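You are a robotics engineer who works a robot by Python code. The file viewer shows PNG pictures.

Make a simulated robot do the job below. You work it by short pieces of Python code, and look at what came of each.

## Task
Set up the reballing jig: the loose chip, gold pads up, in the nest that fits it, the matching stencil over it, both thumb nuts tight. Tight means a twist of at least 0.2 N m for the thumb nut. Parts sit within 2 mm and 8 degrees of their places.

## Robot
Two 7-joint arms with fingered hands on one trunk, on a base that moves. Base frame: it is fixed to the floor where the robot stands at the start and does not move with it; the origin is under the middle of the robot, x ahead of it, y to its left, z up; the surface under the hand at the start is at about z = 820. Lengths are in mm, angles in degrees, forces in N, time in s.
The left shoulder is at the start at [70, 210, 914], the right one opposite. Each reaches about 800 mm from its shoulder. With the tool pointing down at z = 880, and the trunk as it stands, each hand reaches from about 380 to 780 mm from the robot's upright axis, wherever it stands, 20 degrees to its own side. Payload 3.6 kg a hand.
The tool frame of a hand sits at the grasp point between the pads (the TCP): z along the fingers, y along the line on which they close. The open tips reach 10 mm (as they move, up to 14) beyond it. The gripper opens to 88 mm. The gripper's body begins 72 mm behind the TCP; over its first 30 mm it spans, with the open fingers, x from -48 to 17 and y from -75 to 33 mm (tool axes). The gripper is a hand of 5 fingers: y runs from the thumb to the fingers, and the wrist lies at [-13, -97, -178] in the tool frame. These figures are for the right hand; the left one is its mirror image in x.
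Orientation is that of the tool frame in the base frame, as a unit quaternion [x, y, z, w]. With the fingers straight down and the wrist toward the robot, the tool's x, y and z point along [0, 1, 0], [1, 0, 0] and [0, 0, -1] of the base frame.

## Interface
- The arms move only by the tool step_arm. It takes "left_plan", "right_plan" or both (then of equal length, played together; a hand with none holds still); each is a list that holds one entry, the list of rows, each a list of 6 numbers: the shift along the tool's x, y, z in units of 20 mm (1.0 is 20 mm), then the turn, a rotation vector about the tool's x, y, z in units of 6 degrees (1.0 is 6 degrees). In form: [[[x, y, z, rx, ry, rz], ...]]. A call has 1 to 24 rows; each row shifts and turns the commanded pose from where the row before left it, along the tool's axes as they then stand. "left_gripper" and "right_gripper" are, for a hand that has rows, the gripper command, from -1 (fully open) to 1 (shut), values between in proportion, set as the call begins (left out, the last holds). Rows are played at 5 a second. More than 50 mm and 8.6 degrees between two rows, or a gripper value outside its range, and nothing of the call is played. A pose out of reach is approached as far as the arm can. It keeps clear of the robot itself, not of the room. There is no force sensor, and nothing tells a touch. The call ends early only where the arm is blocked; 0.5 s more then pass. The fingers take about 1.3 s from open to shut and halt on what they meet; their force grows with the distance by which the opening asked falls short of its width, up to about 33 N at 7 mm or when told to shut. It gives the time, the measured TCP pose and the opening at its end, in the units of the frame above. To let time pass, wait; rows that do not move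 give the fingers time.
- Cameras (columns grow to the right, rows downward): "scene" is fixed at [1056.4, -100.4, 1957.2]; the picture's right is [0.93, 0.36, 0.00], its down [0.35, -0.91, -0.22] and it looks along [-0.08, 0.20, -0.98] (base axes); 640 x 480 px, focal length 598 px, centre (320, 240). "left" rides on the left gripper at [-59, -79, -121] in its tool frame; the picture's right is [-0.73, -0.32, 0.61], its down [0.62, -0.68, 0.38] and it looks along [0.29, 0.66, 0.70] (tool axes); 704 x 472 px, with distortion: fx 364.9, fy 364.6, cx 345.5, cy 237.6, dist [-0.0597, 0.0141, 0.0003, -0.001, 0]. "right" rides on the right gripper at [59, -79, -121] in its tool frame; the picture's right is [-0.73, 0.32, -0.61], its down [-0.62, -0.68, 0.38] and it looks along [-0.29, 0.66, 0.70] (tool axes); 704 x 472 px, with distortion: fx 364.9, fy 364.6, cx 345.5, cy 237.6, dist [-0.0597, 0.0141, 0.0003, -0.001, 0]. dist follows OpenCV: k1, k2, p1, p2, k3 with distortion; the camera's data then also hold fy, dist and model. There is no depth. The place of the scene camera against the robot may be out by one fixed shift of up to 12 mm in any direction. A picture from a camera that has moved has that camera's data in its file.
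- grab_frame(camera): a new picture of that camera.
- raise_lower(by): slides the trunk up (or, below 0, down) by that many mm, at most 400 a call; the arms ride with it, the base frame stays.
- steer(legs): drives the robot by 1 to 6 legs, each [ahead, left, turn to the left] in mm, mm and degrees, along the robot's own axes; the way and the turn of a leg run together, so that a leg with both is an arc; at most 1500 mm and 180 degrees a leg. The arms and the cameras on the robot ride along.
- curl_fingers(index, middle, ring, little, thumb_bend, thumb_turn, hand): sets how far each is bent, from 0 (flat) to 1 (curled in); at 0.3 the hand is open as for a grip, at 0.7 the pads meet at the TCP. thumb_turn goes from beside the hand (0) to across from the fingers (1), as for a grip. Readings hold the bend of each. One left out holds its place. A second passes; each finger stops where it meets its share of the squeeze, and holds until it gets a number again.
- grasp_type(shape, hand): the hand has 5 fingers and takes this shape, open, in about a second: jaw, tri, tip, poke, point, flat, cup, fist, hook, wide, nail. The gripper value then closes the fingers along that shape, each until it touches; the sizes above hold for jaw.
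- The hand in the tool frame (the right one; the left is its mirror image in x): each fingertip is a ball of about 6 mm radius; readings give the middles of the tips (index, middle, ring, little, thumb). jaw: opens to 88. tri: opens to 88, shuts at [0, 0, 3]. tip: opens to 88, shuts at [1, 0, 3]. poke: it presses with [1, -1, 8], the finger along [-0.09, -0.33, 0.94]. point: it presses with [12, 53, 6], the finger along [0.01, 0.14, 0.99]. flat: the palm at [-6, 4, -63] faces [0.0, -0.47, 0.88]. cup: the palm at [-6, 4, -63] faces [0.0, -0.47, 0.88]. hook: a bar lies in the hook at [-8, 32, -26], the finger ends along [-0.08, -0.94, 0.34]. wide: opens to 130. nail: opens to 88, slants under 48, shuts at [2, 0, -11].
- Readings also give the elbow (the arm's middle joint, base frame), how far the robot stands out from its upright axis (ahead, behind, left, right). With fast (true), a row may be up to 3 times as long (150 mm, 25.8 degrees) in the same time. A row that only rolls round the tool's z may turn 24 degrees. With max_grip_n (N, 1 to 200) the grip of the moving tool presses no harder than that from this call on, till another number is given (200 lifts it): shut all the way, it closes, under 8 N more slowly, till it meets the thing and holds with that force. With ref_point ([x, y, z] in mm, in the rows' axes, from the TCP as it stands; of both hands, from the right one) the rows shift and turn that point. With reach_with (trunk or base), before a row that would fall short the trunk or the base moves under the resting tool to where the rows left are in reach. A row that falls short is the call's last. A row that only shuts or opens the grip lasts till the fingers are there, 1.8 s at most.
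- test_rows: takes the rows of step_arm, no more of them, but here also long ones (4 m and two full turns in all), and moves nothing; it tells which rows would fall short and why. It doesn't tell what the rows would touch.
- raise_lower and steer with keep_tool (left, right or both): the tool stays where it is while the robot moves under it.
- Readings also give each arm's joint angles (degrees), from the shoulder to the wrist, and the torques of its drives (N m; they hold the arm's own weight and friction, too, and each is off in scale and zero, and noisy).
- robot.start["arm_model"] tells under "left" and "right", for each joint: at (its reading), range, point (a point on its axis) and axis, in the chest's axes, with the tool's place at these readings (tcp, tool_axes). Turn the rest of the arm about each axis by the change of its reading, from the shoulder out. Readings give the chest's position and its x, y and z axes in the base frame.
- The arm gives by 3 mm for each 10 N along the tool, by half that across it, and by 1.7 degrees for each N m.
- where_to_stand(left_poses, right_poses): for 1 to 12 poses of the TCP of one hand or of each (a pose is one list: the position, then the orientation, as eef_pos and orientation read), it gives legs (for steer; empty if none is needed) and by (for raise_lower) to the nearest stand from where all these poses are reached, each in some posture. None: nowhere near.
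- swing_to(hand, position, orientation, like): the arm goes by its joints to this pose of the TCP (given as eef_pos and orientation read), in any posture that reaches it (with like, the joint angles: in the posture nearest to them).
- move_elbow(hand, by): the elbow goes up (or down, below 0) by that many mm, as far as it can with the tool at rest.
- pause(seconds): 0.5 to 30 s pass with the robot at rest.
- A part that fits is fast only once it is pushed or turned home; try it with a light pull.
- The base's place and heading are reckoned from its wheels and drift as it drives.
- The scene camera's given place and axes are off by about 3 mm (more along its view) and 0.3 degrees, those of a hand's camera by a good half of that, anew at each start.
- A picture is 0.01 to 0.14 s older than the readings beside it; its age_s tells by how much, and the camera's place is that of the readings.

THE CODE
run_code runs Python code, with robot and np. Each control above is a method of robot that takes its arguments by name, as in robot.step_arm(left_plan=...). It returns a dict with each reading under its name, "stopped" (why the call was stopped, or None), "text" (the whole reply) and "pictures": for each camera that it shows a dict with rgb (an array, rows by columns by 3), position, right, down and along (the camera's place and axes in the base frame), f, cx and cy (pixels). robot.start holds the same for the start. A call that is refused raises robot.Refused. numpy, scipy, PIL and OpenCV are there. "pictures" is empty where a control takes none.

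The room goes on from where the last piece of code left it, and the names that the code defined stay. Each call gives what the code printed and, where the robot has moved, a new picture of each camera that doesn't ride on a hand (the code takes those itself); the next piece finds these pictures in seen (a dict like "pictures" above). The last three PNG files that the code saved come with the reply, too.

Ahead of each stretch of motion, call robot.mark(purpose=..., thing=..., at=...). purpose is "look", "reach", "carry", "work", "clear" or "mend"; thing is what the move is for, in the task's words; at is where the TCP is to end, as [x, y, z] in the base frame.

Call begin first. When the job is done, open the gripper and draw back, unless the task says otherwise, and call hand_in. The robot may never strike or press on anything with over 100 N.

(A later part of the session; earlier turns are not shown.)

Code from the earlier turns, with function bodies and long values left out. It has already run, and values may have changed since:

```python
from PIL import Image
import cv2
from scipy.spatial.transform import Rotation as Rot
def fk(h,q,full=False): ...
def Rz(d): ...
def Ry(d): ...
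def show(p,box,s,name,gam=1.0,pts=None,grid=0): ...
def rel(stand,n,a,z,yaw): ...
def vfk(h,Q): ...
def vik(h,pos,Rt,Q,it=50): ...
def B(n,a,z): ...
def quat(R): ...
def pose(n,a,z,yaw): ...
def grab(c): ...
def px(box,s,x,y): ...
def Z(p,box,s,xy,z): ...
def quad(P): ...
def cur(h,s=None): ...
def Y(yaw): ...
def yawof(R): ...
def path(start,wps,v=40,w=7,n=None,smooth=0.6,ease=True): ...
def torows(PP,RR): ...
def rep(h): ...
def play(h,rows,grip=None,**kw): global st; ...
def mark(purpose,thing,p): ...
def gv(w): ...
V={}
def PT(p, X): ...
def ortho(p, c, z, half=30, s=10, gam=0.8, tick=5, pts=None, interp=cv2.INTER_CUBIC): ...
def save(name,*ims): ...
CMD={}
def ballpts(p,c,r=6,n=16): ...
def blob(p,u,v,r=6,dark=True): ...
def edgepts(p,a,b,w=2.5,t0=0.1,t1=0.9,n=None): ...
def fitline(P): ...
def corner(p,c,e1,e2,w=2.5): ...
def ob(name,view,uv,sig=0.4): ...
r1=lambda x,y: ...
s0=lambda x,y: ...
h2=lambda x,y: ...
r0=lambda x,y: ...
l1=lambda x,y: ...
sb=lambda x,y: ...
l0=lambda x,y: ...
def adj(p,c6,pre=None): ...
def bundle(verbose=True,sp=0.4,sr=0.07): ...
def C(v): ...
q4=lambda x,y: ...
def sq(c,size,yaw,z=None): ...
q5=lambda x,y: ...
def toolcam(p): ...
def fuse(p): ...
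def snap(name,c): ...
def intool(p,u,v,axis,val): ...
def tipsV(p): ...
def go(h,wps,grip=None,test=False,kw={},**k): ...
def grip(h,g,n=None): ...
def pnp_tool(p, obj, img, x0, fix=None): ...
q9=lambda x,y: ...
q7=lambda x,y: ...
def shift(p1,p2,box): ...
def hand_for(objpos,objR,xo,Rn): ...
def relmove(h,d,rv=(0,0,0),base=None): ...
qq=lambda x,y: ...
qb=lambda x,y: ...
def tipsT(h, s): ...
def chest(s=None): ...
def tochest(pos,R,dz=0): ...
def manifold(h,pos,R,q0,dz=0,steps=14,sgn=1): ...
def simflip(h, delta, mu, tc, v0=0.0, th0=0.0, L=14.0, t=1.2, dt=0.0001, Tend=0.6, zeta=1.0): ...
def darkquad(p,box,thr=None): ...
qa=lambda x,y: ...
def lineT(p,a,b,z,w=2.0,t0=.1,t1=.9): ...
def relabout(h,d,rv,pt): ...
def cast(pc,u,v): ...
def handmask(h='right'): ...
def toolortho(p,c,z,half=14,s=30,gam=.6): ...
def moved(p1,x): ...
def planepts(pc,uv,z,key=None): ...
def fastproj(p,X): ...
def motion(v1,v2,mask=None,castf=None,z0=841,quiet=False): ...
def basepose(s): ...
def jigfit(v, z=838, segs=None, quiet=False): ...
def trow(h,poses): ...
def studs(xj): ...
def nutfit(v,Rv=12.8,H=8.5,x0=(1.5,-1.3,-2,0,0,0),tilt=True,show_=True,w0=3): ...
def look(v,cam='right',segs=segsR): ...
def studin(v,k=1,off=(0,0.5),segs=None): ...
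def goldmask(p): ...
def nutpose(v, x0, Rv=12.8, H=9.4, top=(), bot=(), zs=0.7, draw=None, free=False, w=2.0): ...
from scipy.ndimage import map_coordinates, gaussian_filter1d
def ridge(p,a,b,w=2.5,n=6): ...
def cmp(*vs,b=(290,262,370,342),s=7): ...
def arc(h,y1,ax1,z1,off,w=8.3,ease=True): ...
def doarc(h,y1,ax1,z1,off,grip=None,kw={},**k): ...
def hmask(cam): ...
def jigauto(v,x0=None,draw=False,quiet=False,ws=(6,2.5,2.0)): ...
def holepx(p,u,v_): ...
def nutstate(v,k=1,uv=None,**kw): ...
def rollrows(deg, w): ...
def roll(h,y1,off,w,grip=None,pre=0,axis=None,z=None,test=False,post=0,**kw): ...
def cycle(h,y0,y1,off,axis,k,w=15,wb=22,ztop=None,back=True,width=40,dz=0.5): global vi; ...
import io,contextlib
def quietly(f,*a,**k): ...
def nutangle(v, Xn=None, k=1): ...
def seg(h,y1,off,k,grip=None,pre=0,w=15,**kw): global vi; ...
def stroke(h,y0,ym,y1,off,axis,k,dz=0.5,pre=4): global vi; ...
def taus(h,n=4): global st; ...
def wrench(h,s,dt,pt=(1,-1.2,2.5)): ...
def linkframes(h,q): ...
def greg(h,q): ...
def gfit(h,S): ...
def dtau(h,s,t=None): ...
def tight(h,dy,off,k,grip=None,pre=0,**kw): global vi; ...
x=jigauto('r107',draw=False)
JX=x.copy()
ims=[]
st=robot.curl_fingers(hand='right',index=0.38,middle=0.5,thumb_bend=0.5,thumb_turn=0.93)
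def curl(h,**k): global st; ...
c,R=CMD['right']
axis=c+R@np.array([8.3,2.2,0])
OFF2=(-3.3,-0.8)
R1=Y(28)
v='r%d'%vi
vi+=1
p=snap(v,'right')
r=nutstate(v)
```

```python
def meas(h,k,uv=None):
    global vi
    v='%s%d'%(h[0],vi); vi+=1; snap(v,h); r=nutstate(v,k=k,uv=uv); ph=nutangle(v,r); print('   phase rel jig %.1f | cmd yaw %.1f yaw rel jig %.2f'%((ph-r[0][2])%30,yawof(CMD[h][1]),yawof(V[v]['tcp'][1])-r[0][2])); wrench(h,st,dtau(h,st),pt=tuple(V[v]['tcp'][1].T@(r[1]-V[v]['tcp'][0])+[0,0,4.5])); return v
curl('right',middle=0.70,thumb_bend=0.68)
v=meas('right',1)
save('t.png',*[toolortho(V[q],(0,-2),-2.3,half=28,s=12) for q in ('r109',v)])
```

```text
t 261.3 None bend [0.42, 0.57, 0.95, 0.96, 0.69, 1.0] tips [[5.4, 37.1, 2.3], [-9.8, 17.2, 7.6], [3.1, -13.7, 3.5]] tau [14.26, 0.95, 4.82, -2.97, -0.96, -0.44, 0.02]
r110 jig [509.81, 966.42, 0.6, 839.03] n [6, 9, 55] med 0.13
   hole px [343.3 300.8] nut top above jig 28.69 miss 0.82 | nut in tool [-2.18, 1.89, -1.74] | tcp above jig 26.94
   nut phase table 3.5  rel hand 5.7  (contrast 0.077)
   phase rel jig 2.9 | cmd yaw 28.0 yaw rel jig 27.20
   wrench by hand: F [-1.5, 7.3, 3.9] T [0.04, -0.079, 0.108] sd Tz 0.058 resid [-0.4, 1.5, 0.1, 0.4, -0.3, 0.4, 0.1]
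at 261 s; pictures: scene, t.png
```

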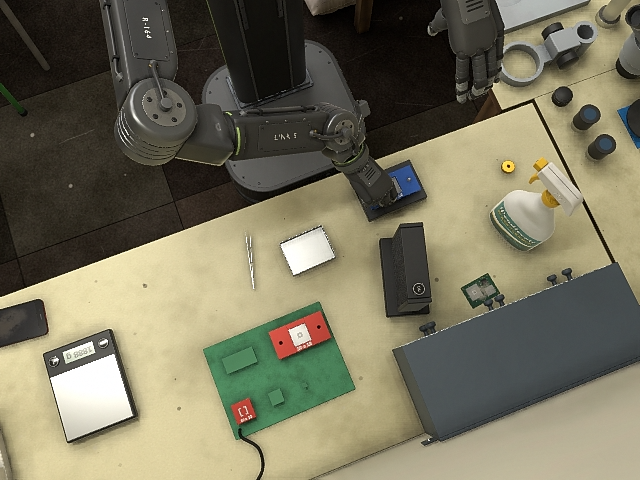

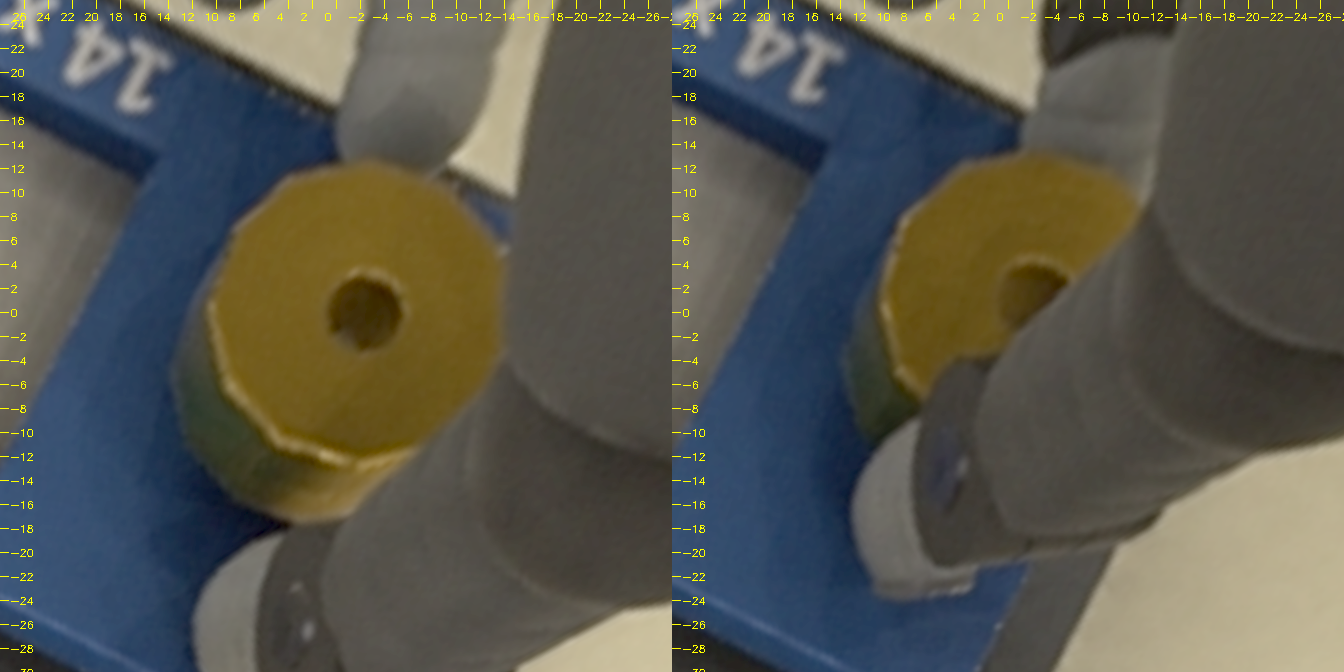

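```python
for k_,p_ in V.items():
    if isinstance(p_,dict) and 'st' in p_ and p_['st'].get('right_shape')=='tip' and p_.get('cam')=='right': print(k_,p_['st']['right_gripper_width'],p_['st']['right_fingertips'])
def SIDE(yaw,al): return Y(yaw)@Rot.from_rotvec([0,np.radians(al),0]).as_matrix()
print(SIDE(0,60))
c,R=CMD['right']; NUT=np.array([512,928.5,862.5])
for yw in (20,0,-20,-40,-60):
    ps_=[(c+[0,0,20],R)]+[(NUT+[0,0,20*(1-t)],SIDE(28+(yw-28)*t,60*t)) for t in (.25,.5,.75,1)]+[(NUT,SIDE(yw-25,60))]
    print(yw,trow('right',ps_).split('\n')[0][:260])
```

```text
r2 55.1 [[-0.9, 34.2, 2.9], [-6.8, -3.5, -38.7], [-21.6, -5.8, -46.7], [-30.5, -5.9, -51.9], [-0.1, -34.7, 3.2]]
r3 55.1 [[-0.9, 34.2, 2.9], [-6.8, -3.5, -38.7], [-21.6, -5.8, -46.7], [-30.5, -5.9, -51.9], [-0.1, -34.7, 3.2]]
r3b 55.1 [[-0.9, 34.2, 2.9], [-6.8, -3.5, -38.7], [-21.6, -5.8, -46.7], [-30.5, -5.9, -51.9], [-0.1, -34.7, 3.2]]
r5 41.8 [[-0.1, 27.9, 3.0], [-7.0, -2.4, -39.7], [-21.1, -6.1, -46.3], [-30.5, -7.6, -51.9], [-0.5, -29.4, 2.3]]
r5b 41.8 [[-0.1, 27.9, 3.0], [-7.0, -2.4, -39.7], [-21.1, -6.1, -46.3], [-30.5, -7.6, -51.9], [-0.5, -29.4, 2.3]]
r6 42.8 [[-0.1, 27.9, 3.0], [-7.0, -2.4, -39.7], [-21.1, -6.1, -46.3], [-30.5, -7.6, -51.9], [-0.5, -29.4, 2.3]]
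r7 32.3 [[0.0, 25.4, 3.7], [-7.0, -2.4, -39.7], [-21.1, -6.1, -46.3], [-30.5, -7.6, -51.9], [-0.9, -22.9, 3.2]]
r8 25.2 [[-0.6, 17.7, 2.8], [-7.5, -2.0, -48.9], [-21.6, -6.3, -54.1], [-30.8, -5.5, -59.8], [0.1, -18.6, 1.8]]
r9 25.2 [[-0.6, 17.7, 2.8], [-7.5, -2.0, -48.9], [-21.6, -6.3, -54.1], [-30.8, -5.5, -59.8], [0.1, -18.6, 1.8]]
r10 25.6 [[1.1, 17.9, 2.4], [-7.5, -2.0, -48.9], [-20.8, -4.2, -55.2], [-31.0, -5.0, -58.5], [0.1, -18.6, 1.8]]
r11 25.9 [[1.1, 17.9, 2.4], [-7.5, -2.0, -48.9], [-21.1, -4.2, -54.5], [-31.0, -3.6, -58.9], [2.4, -18.7, 1.3]]
[[ 0.   1.   0. ]
 [ 0.5  0.   0.9]
 [ 0.9  0.  -0.5]]
20 every row is in reach
0 every row is in reach
-20 every row is in reach
-40 every row is in reach
-60 right hand would fall short: row 6 (row 6: the arm would meet the robot's body; short by 0.0 mm and 14.0 degrees; the last pose is in reach with the trunk moved by -350.0 mm; with reach_with the robot looks for a place from which the rows are in reach)
at 261 s; pictures: scene
```

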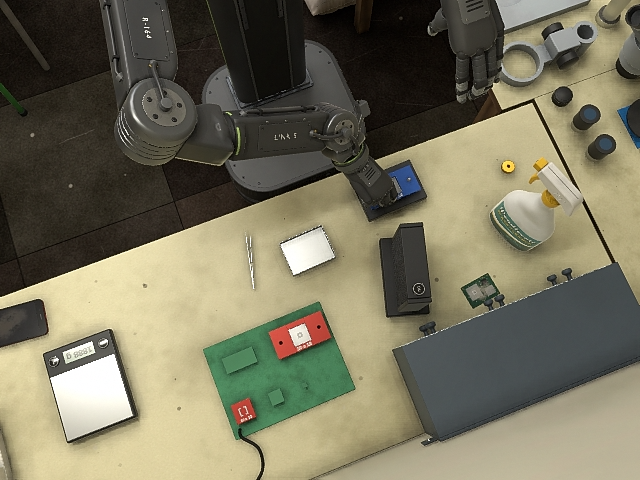

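```python
mark('reach','thumb nut',(512,926,864))
c,R=CMD['right']
PP,RR=path(CMD['right'],[(c+[0,0,10],R,7),((512,926,889),SIDE(20,28),8)],w=8,smooth=0.4)
quietly(play,'right',[[0]*6]*2+torows(PP,RR),gv(46)); CMD['right']=(PP[-1],RR[-1])
st=robot.grasp_type(shape='tip',hand='right'); print(st['right_fingertips'])
R1=SIDE(10,60); tgt=np.array([511.5,929.0,863.5])-R1@np.array([0,0,2.5])
quietly(go,'right',[(tgt+[0,0,12],SIDE(10,56),8),(tgt+[0,0,3],R1,5)],grip=gv(44),w=8,smooth=0.4)
v='r%d'%vi; vi+=1; p=snap(v,'right'); print(st['right_fingertips']); r=nutstate(v,draw=True); nutangle(v,r)
Image.fromarray(p['rgb']).save('o.png')
```

```text
right t 266.0 stopped None pos [513.7 924.4 886.7] yaw 20.3 zaxis [ -9.5  25.2 -50.6] w 46.5 
  q [88.2, 30.4, -114.8, 105.3, 42.9, -28.8, 94.2] tau [14.03, 0.92, 5.61, 0.54, -0.12, 0.42, -0.05] 
[[0.9, 48.7, 2.3], [-7.3, -2.2, -37.1], [-20.9, -6.3, -47.1], [-30.2, -8.0, -51.7], [0.8, -49.5, 1.0]]
right t 268.8 stopped None pos [512.3 924.3 866. ] yaw 10.0 zaxis [ -8.6  48.7 -28.9] w 43.3 
  q [56.4, 39.5, -90.1, 99.6, 25.4, -9.4, 107.0] tau [11.49, 2.18, 5.4, 2.41, -0.11, 0.68, -0.06] 
  cmd [511.9 926.9 867.8] err [ 0.4 -2.6 -1.8]
[[-0.4, 27.4, 3.4], [-6.8, -3.3, -39.6], [-20.9, -6.3, -47.1], [-31.4, -7.9, -51.7], [0.2, -27.7, 1.9]]
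r111 jig [511.4, 965.09, 0.71, 837.66] n [3, 4, 21, 57] med 0.03
   hole px [330.3 302.5] nut top above jig 27.79 miss 0.09 | nut in tool [0.8, 0.45, 3.23] | tcp above jig 28.73
   nut phase table 26.5  rel hand 16.5  (contrast 0.326)
at 269 s; pictures: scene, r.png, o.png
```

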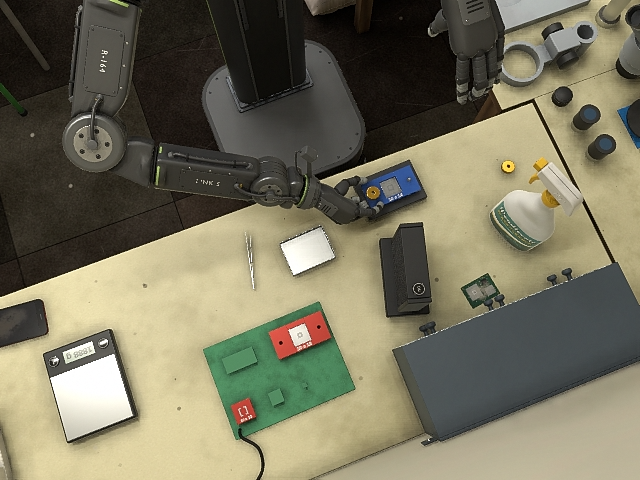

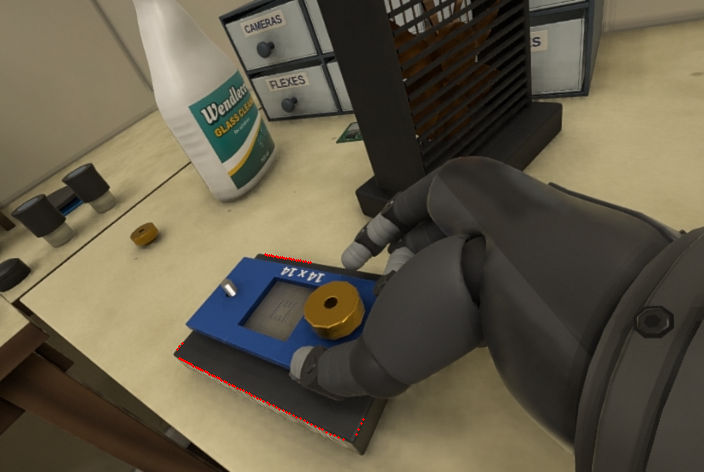

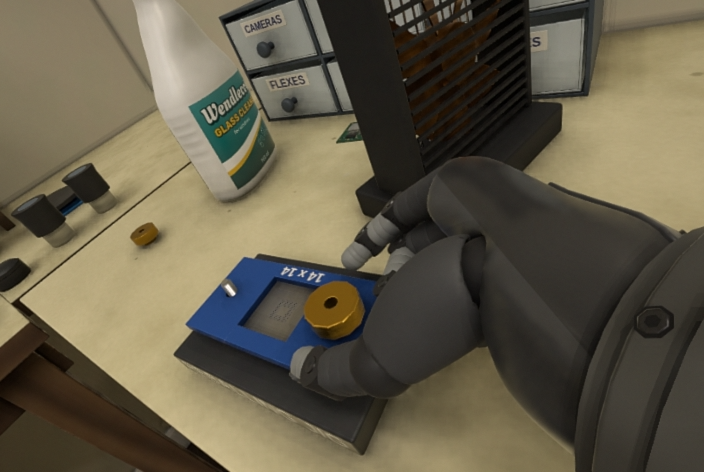

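```python
quietly(go,'right',[relmove('right',(-2.8,0.7,2.8))],v=2.5)
v='r%d'%vi; vi+=1; p=snap(v,'right'); r=nutstate(v); nutangle(v,r)
pp,R=p['tcp']; print('head centre in tool',(R.T@(r[1]-[0,0,4.2]-pp)).round(2).tolist(), 'tips rel nut top',(tipsV(p)[[0,4]]-r[1]).round(1).tolist())
wrench('right',st,dtau('right',st))
show(p,(270,220,410,400),5,'t.png',0.7);
```

```text
right t 270.0 stopped None pos [511.3 925.4 862.1] yaw 10.0 zaxis [ -8.6  48.7 -28.9] w 43.3 
  q [55.6, 38.9, -89.8, 98.8, 25.1, -9.1, 106.7] tau [11.41, 2.17, 5.3, 2.69, -0.09, 0.65, -0.06] 
  cmd [512.4 928.  863.9] err [-1.1 -2.6 -1.8]
r112 jig [510.57, 965.76, 0.71, 838.5] n [3, 4, 21, 57] med 0.03
   hole px [329.4 296.9] nut top above jig 27.76 miss 0.07 | nut in tool [3.98, -0.02, -0.45] | tcp above jig 24.10
   nut phase table 27.5  rel hand 17.6  (contrast 0.299)
head centre in tool [0.35, -0.02, 1.67] tips rel nut top [[26.8, 5.8, -5.7], [-27.3, -4.7, -4.5]]
   wrench by hand: F [-2.4, 0.2, -0.4] T [-0.075, -0.276, -0.368] sd Tz 0.058 resid [-1.3, -0.1, -0.6, -3.0, -0.1, 2.3, 0.4]
at 270 s; pictures: scene, t.png
```

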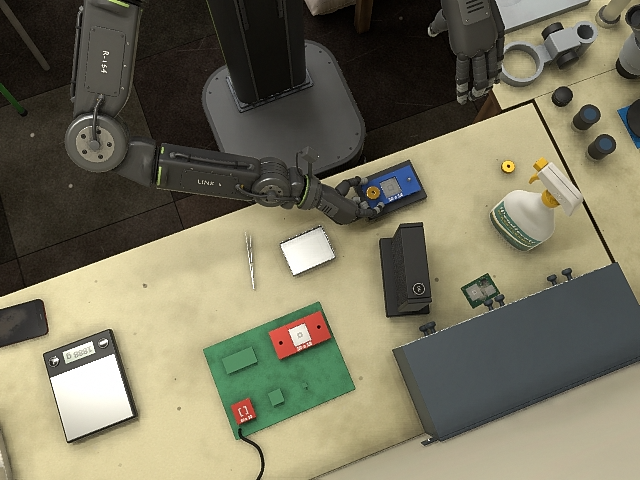

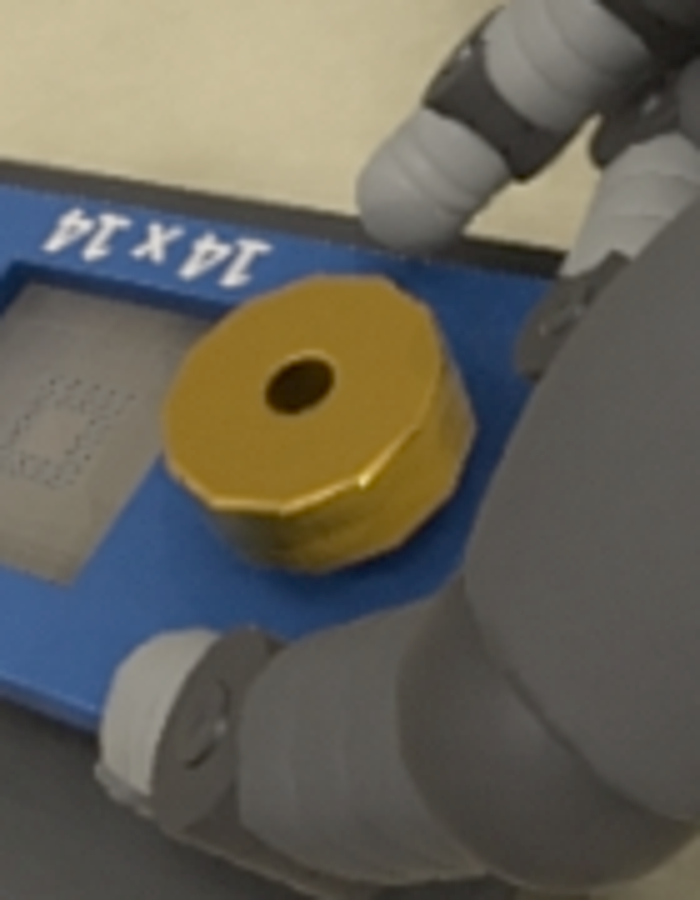

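```python
def wrenchT(h,s,dt,pt,prh=0.15):
    pos,Rt,P,Ax=fk(h,s[h+'_joint angles'],True); c=pos+Rt@np.array(pt); R=cur(h,s)[1]; M=R@Rt.T
    J=np.array([np.r_[M@np.cross(Ax[j],c-P[j])/1000,M@Ax[j]] for j in range(7)])
    sd=np.array([.3,.3,.25,.2,.06,.06,.035]); pr=np.array([15,15,15,prh,prh,2.])
    A=np.vstack([J/sd[:,None],np.diag(1/pr)]); b=np.r_[np.array(dt)/sd,np.zeros(6)]
    w=np.linalg.lstsq(A,b,rcond=None)[0]; c_=np.sqrt(np.diag(np.linalg.inv(A.T@A)))
    print('   by hand (bench axes): F',w[:3].round(1).tolist(),'T',w[3:5].round(2).tolist(),'clockwise twist %.3f +- %.3f'%(-w[5],c_[5]),'resid',((J@w-dt)/sd).round(1).tolist()); return w
def yawS(R): return np.degrees(np.arctan2(R[1,1],R[0,1]))
BASE={'right':np.mean([dtau('right',V[v]['st']) for v in ('r111','r112')],0)}
def twist(h,deg,pt,k,grip=None,pre=0,w=3,**kw):
    global vi
    c,R=CMD[h]; pt=np.array(pt,float); ax=R.T@np.array([0,0,-1.]); n=max(1,int(np.ceil(abs(deg)/w)))
    rows=[[0.]*6]*pre+[[0,0,0]+(ax*deg/n/6).tolist()]*n
    s=io.StringIO()
    with contextlib.redirect_stdout(s): play(h,rows,grip,ref_point=pt.tolist(),**kw)
    R1=Rz(-deg)@R; CMD[h]=(c+R@pt-R1@pt,R1)
    print('t',st['time'],st['stopped'],'w',st[h+'_gripper_width'],'tips',[st[h+'_fingertips'][i] for i in (0,4)],'tau',st[h+'_joint torques'])
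    v='%s%d'%(h[0],vi); vi+=1; p=snap(v,h); r=nutstate(v,k=k); ph=nutangle(v,r)
    print('   phase rel jig %.1f | cmd yaw %.1f yaw rel jig %.2f'%((ph-r[0][2])%30,yawS(R1),yawS(p['tcp'][1])-r[0][2]))
    wrenchT(h,st,dtau(h,st)-BASE[h],pt); return v
PTN=(0.35,0,1.7)
v=twist('right',5,PTN,1,grip=1,pre=6,max_grip_n=26)
save('t.png',*[show(V[q],(270,220,410,400),5,None,0.7) for q in ('r112',v)])
```

```text
t 273.1 None w 18.8 tips [[0.0, 15.3, 3.8], [0.2, -14.8, 2.3]] tau [12.13, 4.39, 5.75, 1.66, -0.22, -0.06, 0.03]
r113 jig [510.47, 965.37, 0.73, 839.15] n [5, 6, 21, 57] med 0.04
   hole px [337.3 297.3] nut top above jig 27.81 miss 0.18 | nut in tool [1.98, 0.19, -3.53] | tcp above jig 24.32
   nut phase table 26.5  rel hand 21.0  (contrast 0.218)
   phase rel jig 25.8 | cmd yaw 5.0 yaw rel jig 4.79
   by hand (bench axes): F [1.5, -3.3, 0.6] T [-0.15, 0.06] clockwise twist 0.328 +- 0.214 resid [-1.9, -0.0, 1.1, -0.5, -0.5, 0.5, 0.2]
at 273 s; pictures: scene, t.png
```

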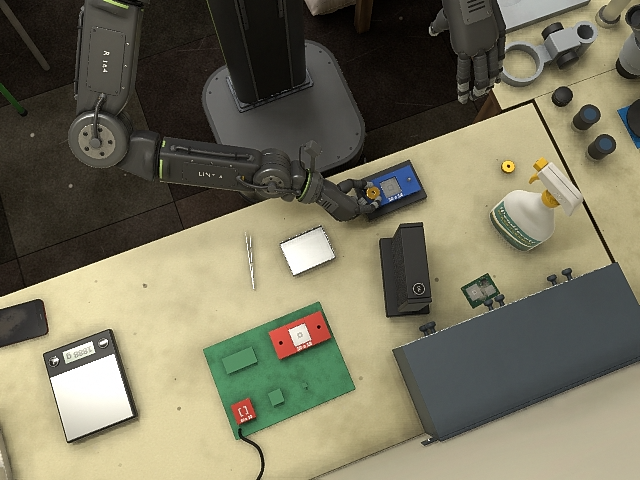

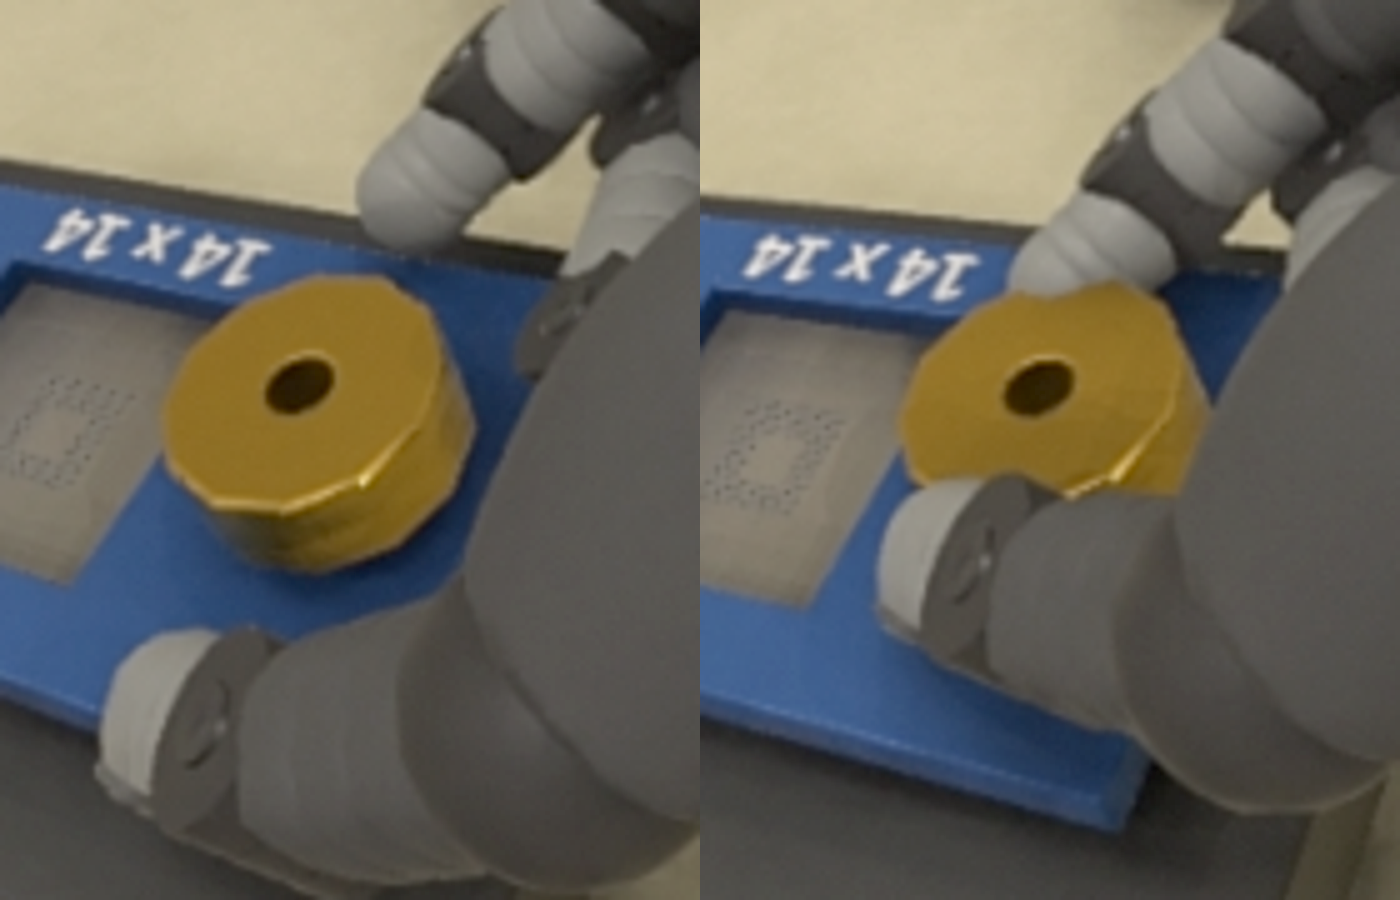

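```python
print('err',cur('right')[0]-CMD['right'][0])
c,R=CMD['right']; pt=np.array(PTN); hdir=R[:,2]*[1,1,0]; hdir/=np.linalg.norm(hdir)
ctr=c+R@pt-3.6*hdir+[0,0,0.2]; R1=Rz(-19)@R
PP,RR=path(CMD['right'],[(ctr-R1@pt,R1)],w=5)
quietly(play,'right',[[0]*6]*2+torows(PP,RR),gv(38)); CMD['right']=(PP[-1],RR[-1]); print('err',cur('right')[0]-CMD['right'][0])
def sidecheck(h,k):
    global vi
    v='%s%d'%(h[0],vi); vi+=1; p=snap(v,h); r=nutstate(v,k=k); ph=nutangle(v,r); pp,R=p['tcp']
    hd=R[:,2]*[1,1,0]; hd/=np.linalg.norm(hd); mid=pp+R@np.array([0,-0.4,2.8])-r[1]
    print('   phase rel jig %.1f yaw rel jig %.2f (cmd %.1f) | tips middle rel nut top: ahead %.2f  along y %.2f  up %.2f'%((ph-r[0][2])%30,yawS(R)-r[0][2],yawS(CMD[h][1]),mid@hd,mid@R[:,1],mid[2])); return v
v=sidecheck('right',1); print(dtau('right',st)-BASE['right'])
show(V[v],(270,220,410,400),5,'t.png',0.7);
```

```text
err [-1.2  1.1 -1.4]
right t 276.0 stopped None pos [511.6 922.8 862.1] yaw -14.2 zaxis [ 12.1  48.  -28.9] w 39.1 
  q [27.1, 32.3, -61.9, 109.7, -4.2, -38.1, 118.7] tau [8.45, 0.98, 4.02, 4.44, -0.38, 0.45, 0.02] 
err [-0.4 -1.6 -2. ]
r114 jig [509.31, 964.21, 0.55, 839.3] n [3, 6, 55] med 0.22
   hole px [324.1 299.9] nut top above jig 28.22 miss 0.29 | nut in tool [5.31, -2.35, 0.24] | tcp above jig 23.76
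   nut phase table 26.0  rel hand 10.2  (contrast 0.343)
   phase rel jig 25.5 yaw rel jig -14.72 (cmd -14.0) | tips middle rel nut top: ahead -0.47  along y 1.95  up -5.88
[-0.7 -0.4  0.1 -0.1  0.2 -0.1  0.1]
at 276 s; pictures: scene, t.png
```

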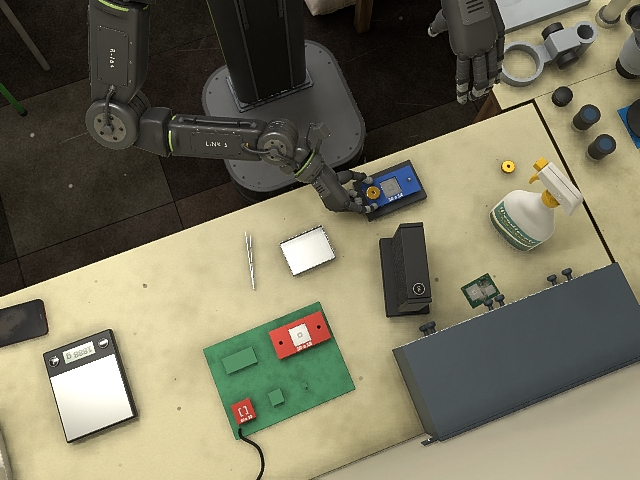

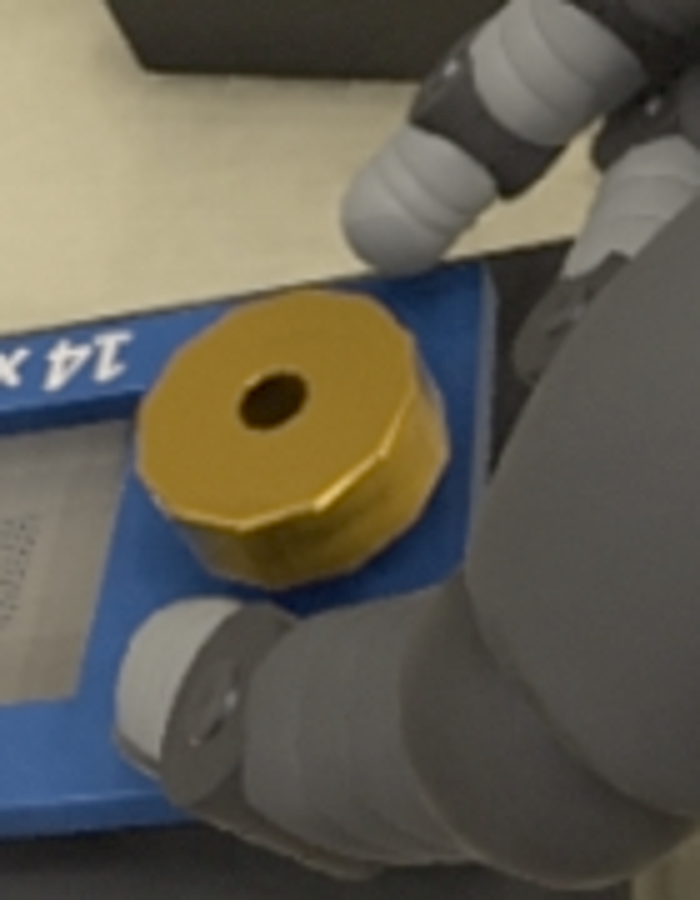

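```python
mark('work','thumb nut',(511,924,862))
BASE['right']=dtau('right',st)
c,R=CMD['right']; tgt=(c-1.3*R[:,1]+[0,0,0.7],R)
PP,RR=path(CMD['right'],[tgt],n=1,ease=False)
quietly(play,'right',torows(PP,RR)+[[0]*6]*6,1,max_grip_n=26); CMD['right']=tgt; print('err',cur('right')[0]-CMD['right'][0],[st['right_fingertips'][i] for i in (0,4)])
v=sidecheck('right',1); wrenchT('right',st,dtau('right',st)-BASE['right'],PTN)
save('t.png',*[show(V[q],(270,220,410,400),5,None,0.7) for q in ('r114',v)])
```

```text
right t 278.0 stopped None pos [510.7 923.9 864. ] yaw -14.2 zaxis [ 12.1  48.  -28.9] w 18.5 
  q [26.9, 32.2, -61.9, 109.9, -4.4, -38.3, 118.7] tau [9.02, 1.44, 4.0, 4.59, -0.37, 0.45, -0.02] 
err [-0.1 -0.9 -0.8] [[-0.1, 14.2, 3.1], [-0.2, -15.1, 2.5]]
r115 jig [509.81, 964.49, 0.59, 839.36] n [3, 6, 55] med 0.22
   hole px [327.4 298.3] nut top above jig 28.02 miss 0.25 | nut in tool [4.31, -0.86, 0.07] | tcp above jig 24.33
   nut phase table 26.5  rel hand 10.7  (contrast 0.164)
   phase rel jig 25.9 yaw rel jig -14.79 (cmd -14.0) | tips middle rel nut top: ahead 0.19  along y 0.46  up -5.10
   by hand (bench axes): F [-0.2, -1.3, 0.8] T [-0.03, 0.09] clockwise twist -0.197 +- 0.150 resid [-1.4, -0.4, 0.9, -0.2, -0.4, 0.3, -0.0]
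at 278 s; pictures: scene, t.png
```

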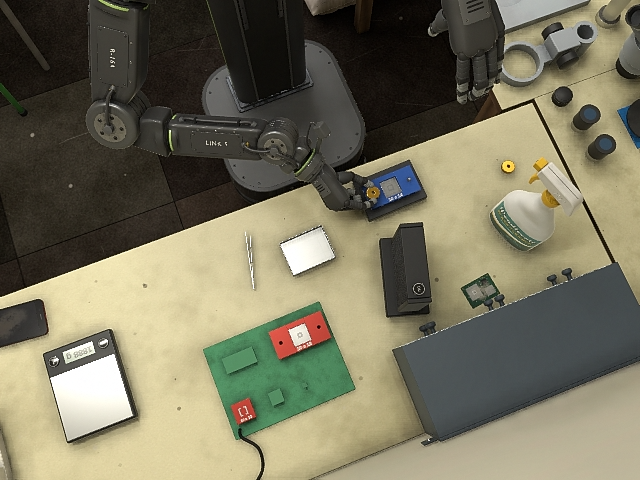

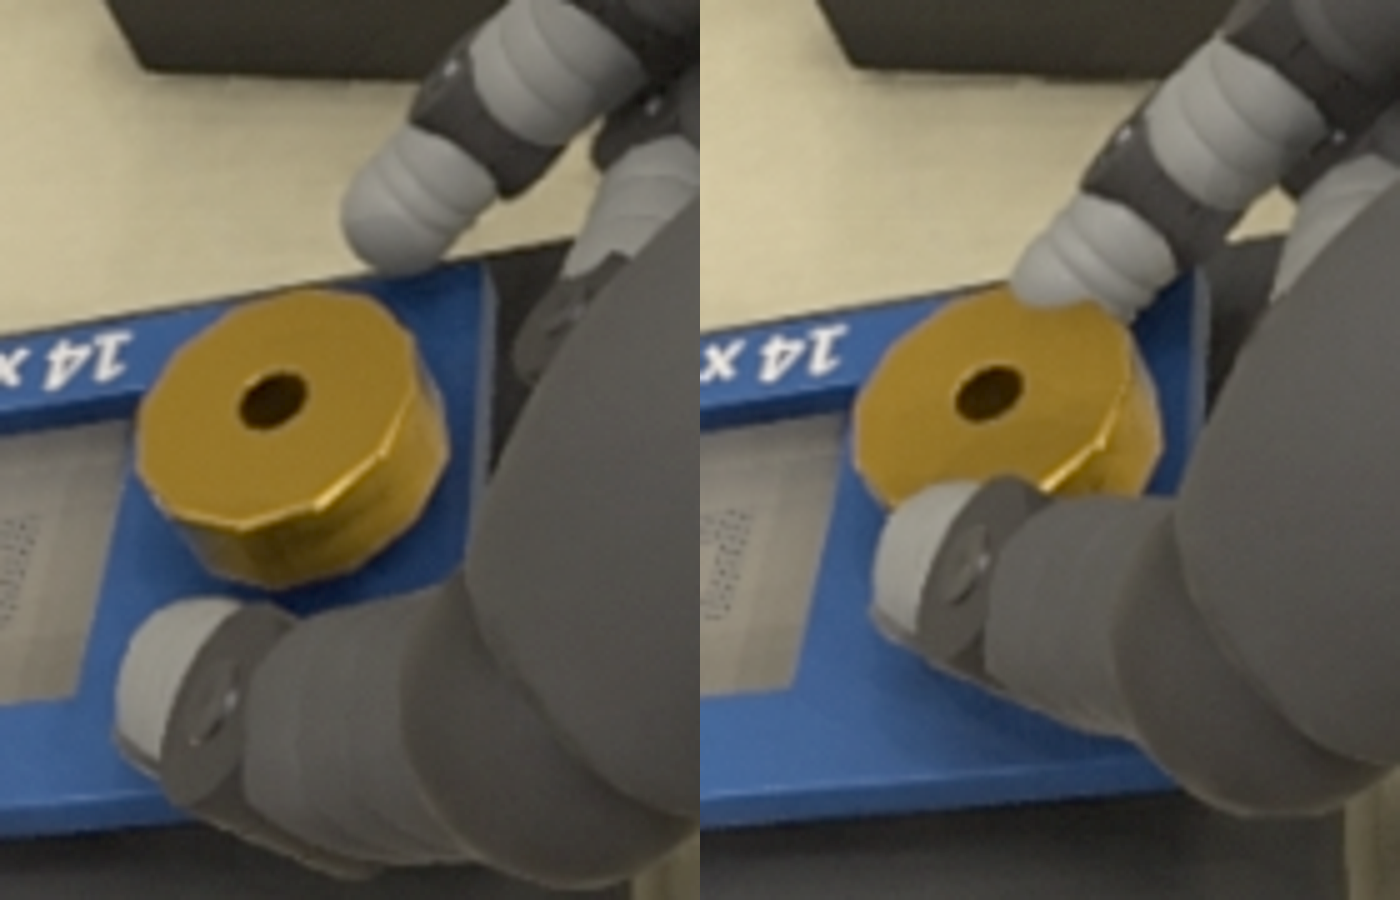

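```python
def polar(v,X,rr,th):
    p=V[v]; pc=C(p); Q=X+np.stack([np.outer(np.cos(th),rr),np.outer(np.sin(th),rr),np.zeros((len(th),len(rr)))],-1)
    uv=PT(pc,Q.reshape(-1,3)); im=p['rgb'].astype(float)
    return np.stack([map_coordinates(im[...,c],[uv[:,1],uv[:,0]],order=3).reshape(len(th),-1) for c in range(3)],-1)
def nuttop(v,k,hgt=27.85):
    with contextlib.redirect_stdout(io.StringIO()): x,X=nutstate(v,k=k)
    return x,X
def polyphase(v,k,sect,ph0,show_=False):
    # phase of the 12-gon from its outline / bevel in the given sectors (deg, bench frame, from +n towards +a)
    x,X=nuttop(v,k); rr=np.arange(10.8,14.6,0.05); th=np.radians(np.concatenate([np.arange(a,b,1.5) for a,b in sect]))
    I=polar(v,X,rr,th); return x,X,I
v=twist('right',7,(0.6,-0.6,2.3),1,w=2.5)
ims=[]
for q in ('r114','r115',v):
    x,X=nuttop(q,1); a=ortho(C(q),X[:2],X[2],half=17,s=15,gam=.7,tick=0)
    for t in np.radians(np.arange(0,360,30)+25.5+x[2]): cv2.line(a,(int(255-15*13.3*np.sin(t)),int(255-15*13.3*np.cos(t))),(int(255-15*15*np.sin(t)),int(255-15*15*np.cos(t))),(255,0,255),1)
    ims.append(a)
save('t.png',*ims)
```

```text
t 279.1 None w 17.4 tips [[-0.1, 14.2, 3.1], [-0.5, -14.6, 1.7]] tau [8.51, 1.54, 4.57, 4.27, -0.66, -0.03, 0.02]
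r116 jig [509.42, 964.17, 0.49, 838.96] n [6, 53] med 0.17
   hole px [328.  299.1] nut top above jig 28.19 miss 0.36 | nut in tool [3.95, -1.04, 0.01] | tcp above jig 24.78
   nut phase table 25.0  rel hand 15.9  (contrast 0.101)
   phase rel jig 24.5 | cmd yaw -21.0 yaw rel jig -21.43
   by hand (bench axes): F [0.8, -2.6, 0.6] T [-0.06, 0.13] clockwise twist -0.058 +- 0.148 resid [-0.5, 0.2, -0.4, -0.3, -0.7, 0.4, 0.3]
at 279 s; pictures: scene, t.png
```

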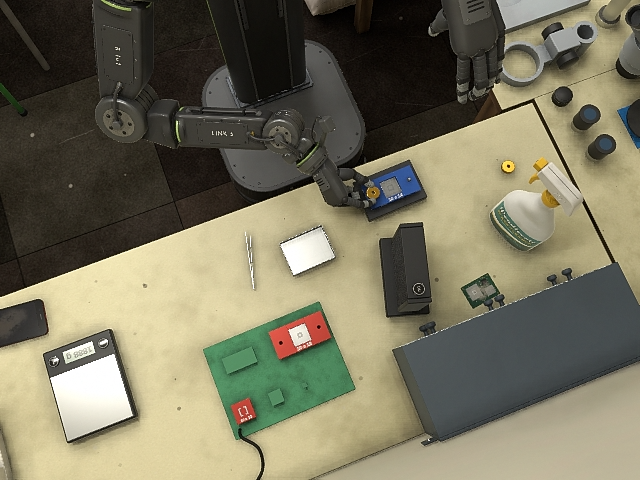

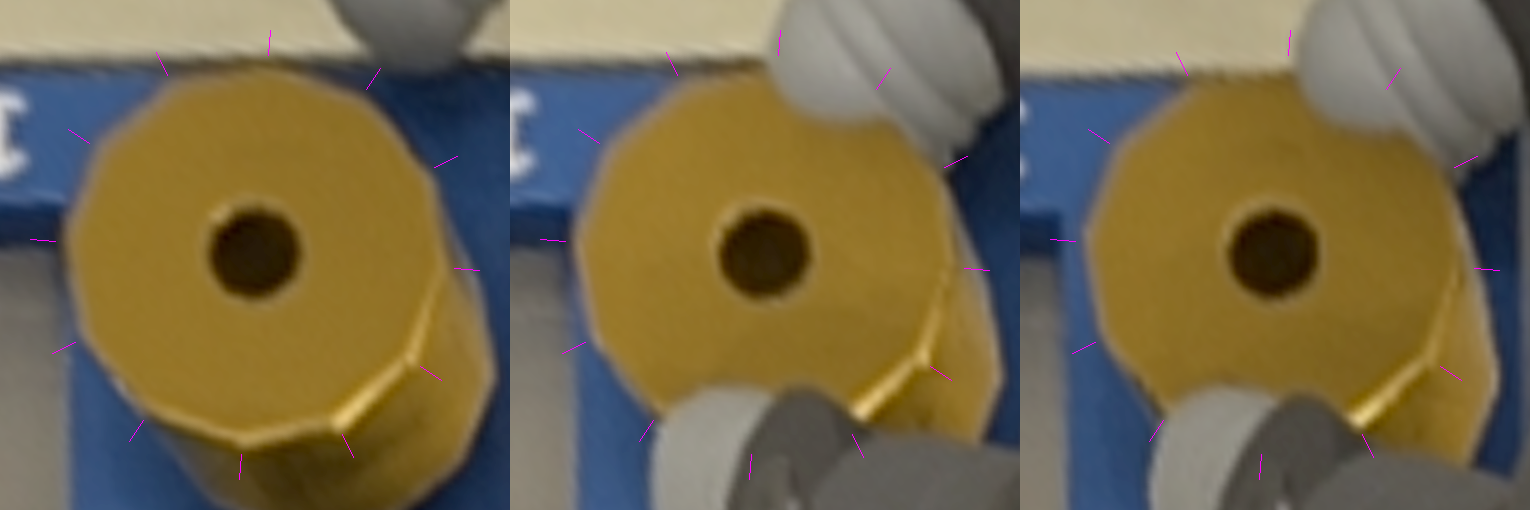

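```python
def topviews(vs,k,ph0=25.5,name='t.png'):
    ims=[]
    for q in vs:
        x,X=nuttop(q,k); a=ortho(C(q),X[:2],X[2],half=17,s=15,gam=.7,tick=0)
        for t in np.radians(np.arange(0,360,30)+ph0+x[2]): cv2.line(a,(int(255-15*13.3*np.sin(t)),int(255-15*13.3*np.cos(t))),(int(255-15*15*np.sin(t)),int(255-15*15*np.cos(t))),(255,0,255),1)
        ims.append(a)
    save(name,*ims)
v=twist('right',9,(0.6,-0.6,2.3),1,w=3)
topviews(('r115','r116',v),1); Image.fromarray(V[v]['rgb']).save('r.png')
```

```text
t 280.2 None w 17.3 tips [[-0.1, 14.2, 3.1], [-0.5, -14.6, 1.7]] tau [8.78, 1.85, 5.4, 3.76, -1.04, -0.42, 0.12]
r117 jig [509.73, 966.15, -0.16, 838.96] n [33] med 0.21
   hole px [326.9 300. ] nut top above jig 27.71 miss 1.13 | nut in tool [3.91, -1.29, 0.7] | tcp above jig 24.68
   nut phase table 23.0  rel hand 22.7  (contrast 0.194)
   phase rel jig 23.2 | cmd yaw -30.0 yaw rel jig -29.51
   by hand (bench axes): F [4.0, -4.6, 0.1] T [0.11, 0.23] clockwise twist -0.270 +- 0.153 resid [-0.7, -0.1, -0.6, -0.3, -0.9, 0.2, 0.1]
at 280 s; pictures: scene, t.png, r.png
```

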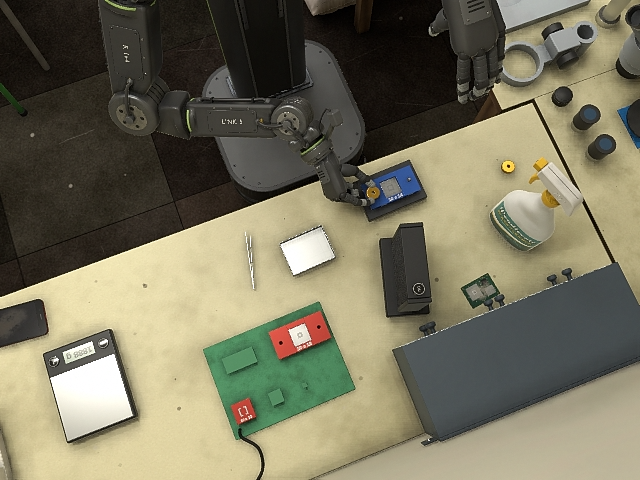

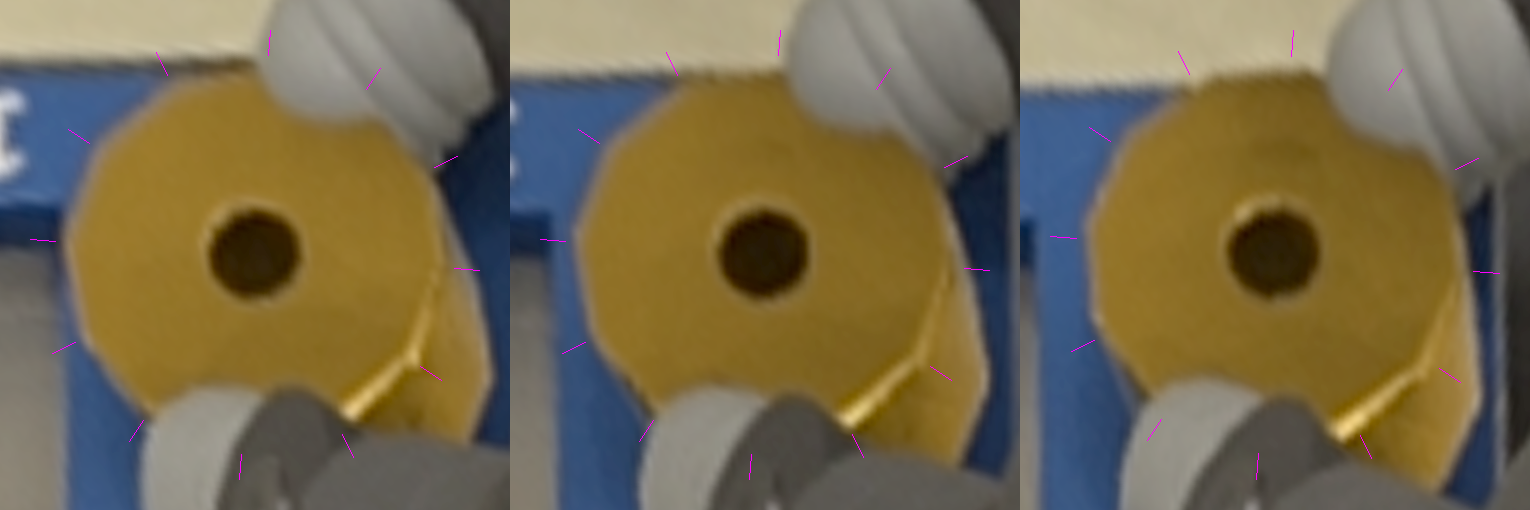

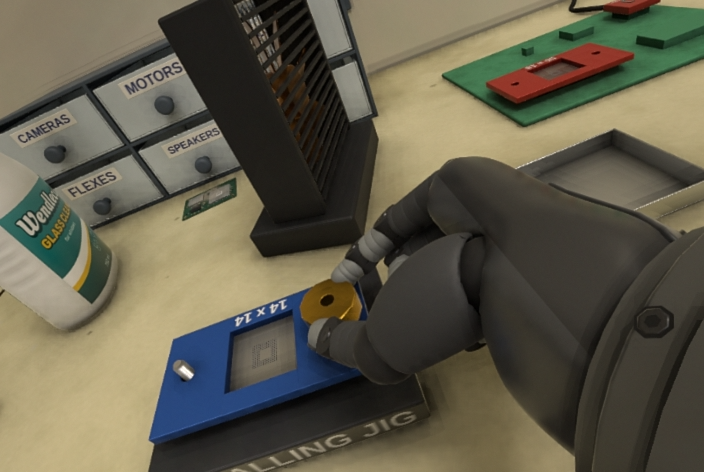

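```python
sA=robot.grab_frame(camera='scene')['pictures']['scene']
v=twist('right',8,(0.6,-0.8,2.3),1,grip=1,pre=2,w=3,max_grip_n=33)
tL=np.vstack([taus('right',3),V[v]['st']['right_joint torques']]); sL=st
sB=robot.grab_frame(camera='scene')['pictures']['scene']; print('jig corners in scene',shift(sA,sB,(415,190,435,208)),shift(sA,sB,(402,153,422,170)))
vL='r%d'%vi; vi+=1; snap(vL,'right'); print([st['right_fingertips'][i] for i in (0,4)],st['right_gripper_width'],'yaw',yawS(V[vL]['tcp'][1]))
topviews(('r117',v,vL),1)
```

```text
t 281.6 None w 16.5 tips [[-0.1, 14.2, 3.1], [-2.1, -14.0, 1.1]] tau [8.01, 0.56, 4.84, 4.23, -1.25, -0.39, 0.07]
r118 jig [510.09, 966.15, -0.57, 838.88] n [26] med 0.11
   hole px [327.9 299.2] nut top above jig 28.28 miss 0.63 | nut in tool [3.81, -0.88, 0.32] | tcp above jig 25.15
   nut phase table 15.0  rel hand 22.6  (contrast 0.121)
   phase rel jig 15.6 | cmd yaw -38.0 yaw rel jig -36.99
   by hand (bench axes): F [3.6, -4.1, -0.1] T [0.07, 0.18] clockwise twist -0.211 +- 0.160 resid [0.3, 0.5, -1.3, -0.4, -0.7, 0.1, 0.2]
tau mean [8.573, 0.563, 4.533, 4.397, -1.273, -0.233, 0.13] sd [0.218, 0.215, 0.065, 0.287, 0.06, 0.102, 0.05]
jig corners in scene ([-0.5199999809265137, 0.30000001192092896], 0.996) ([0.029999999329447746, 0.05000000074505806], 1.0)
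[[0.8, 16.7, 2.7], [-0.7, -14.3, 0.9]] 16.6 yaw -37.614533348973396
at 283 s; pictures: scene, t.png
```

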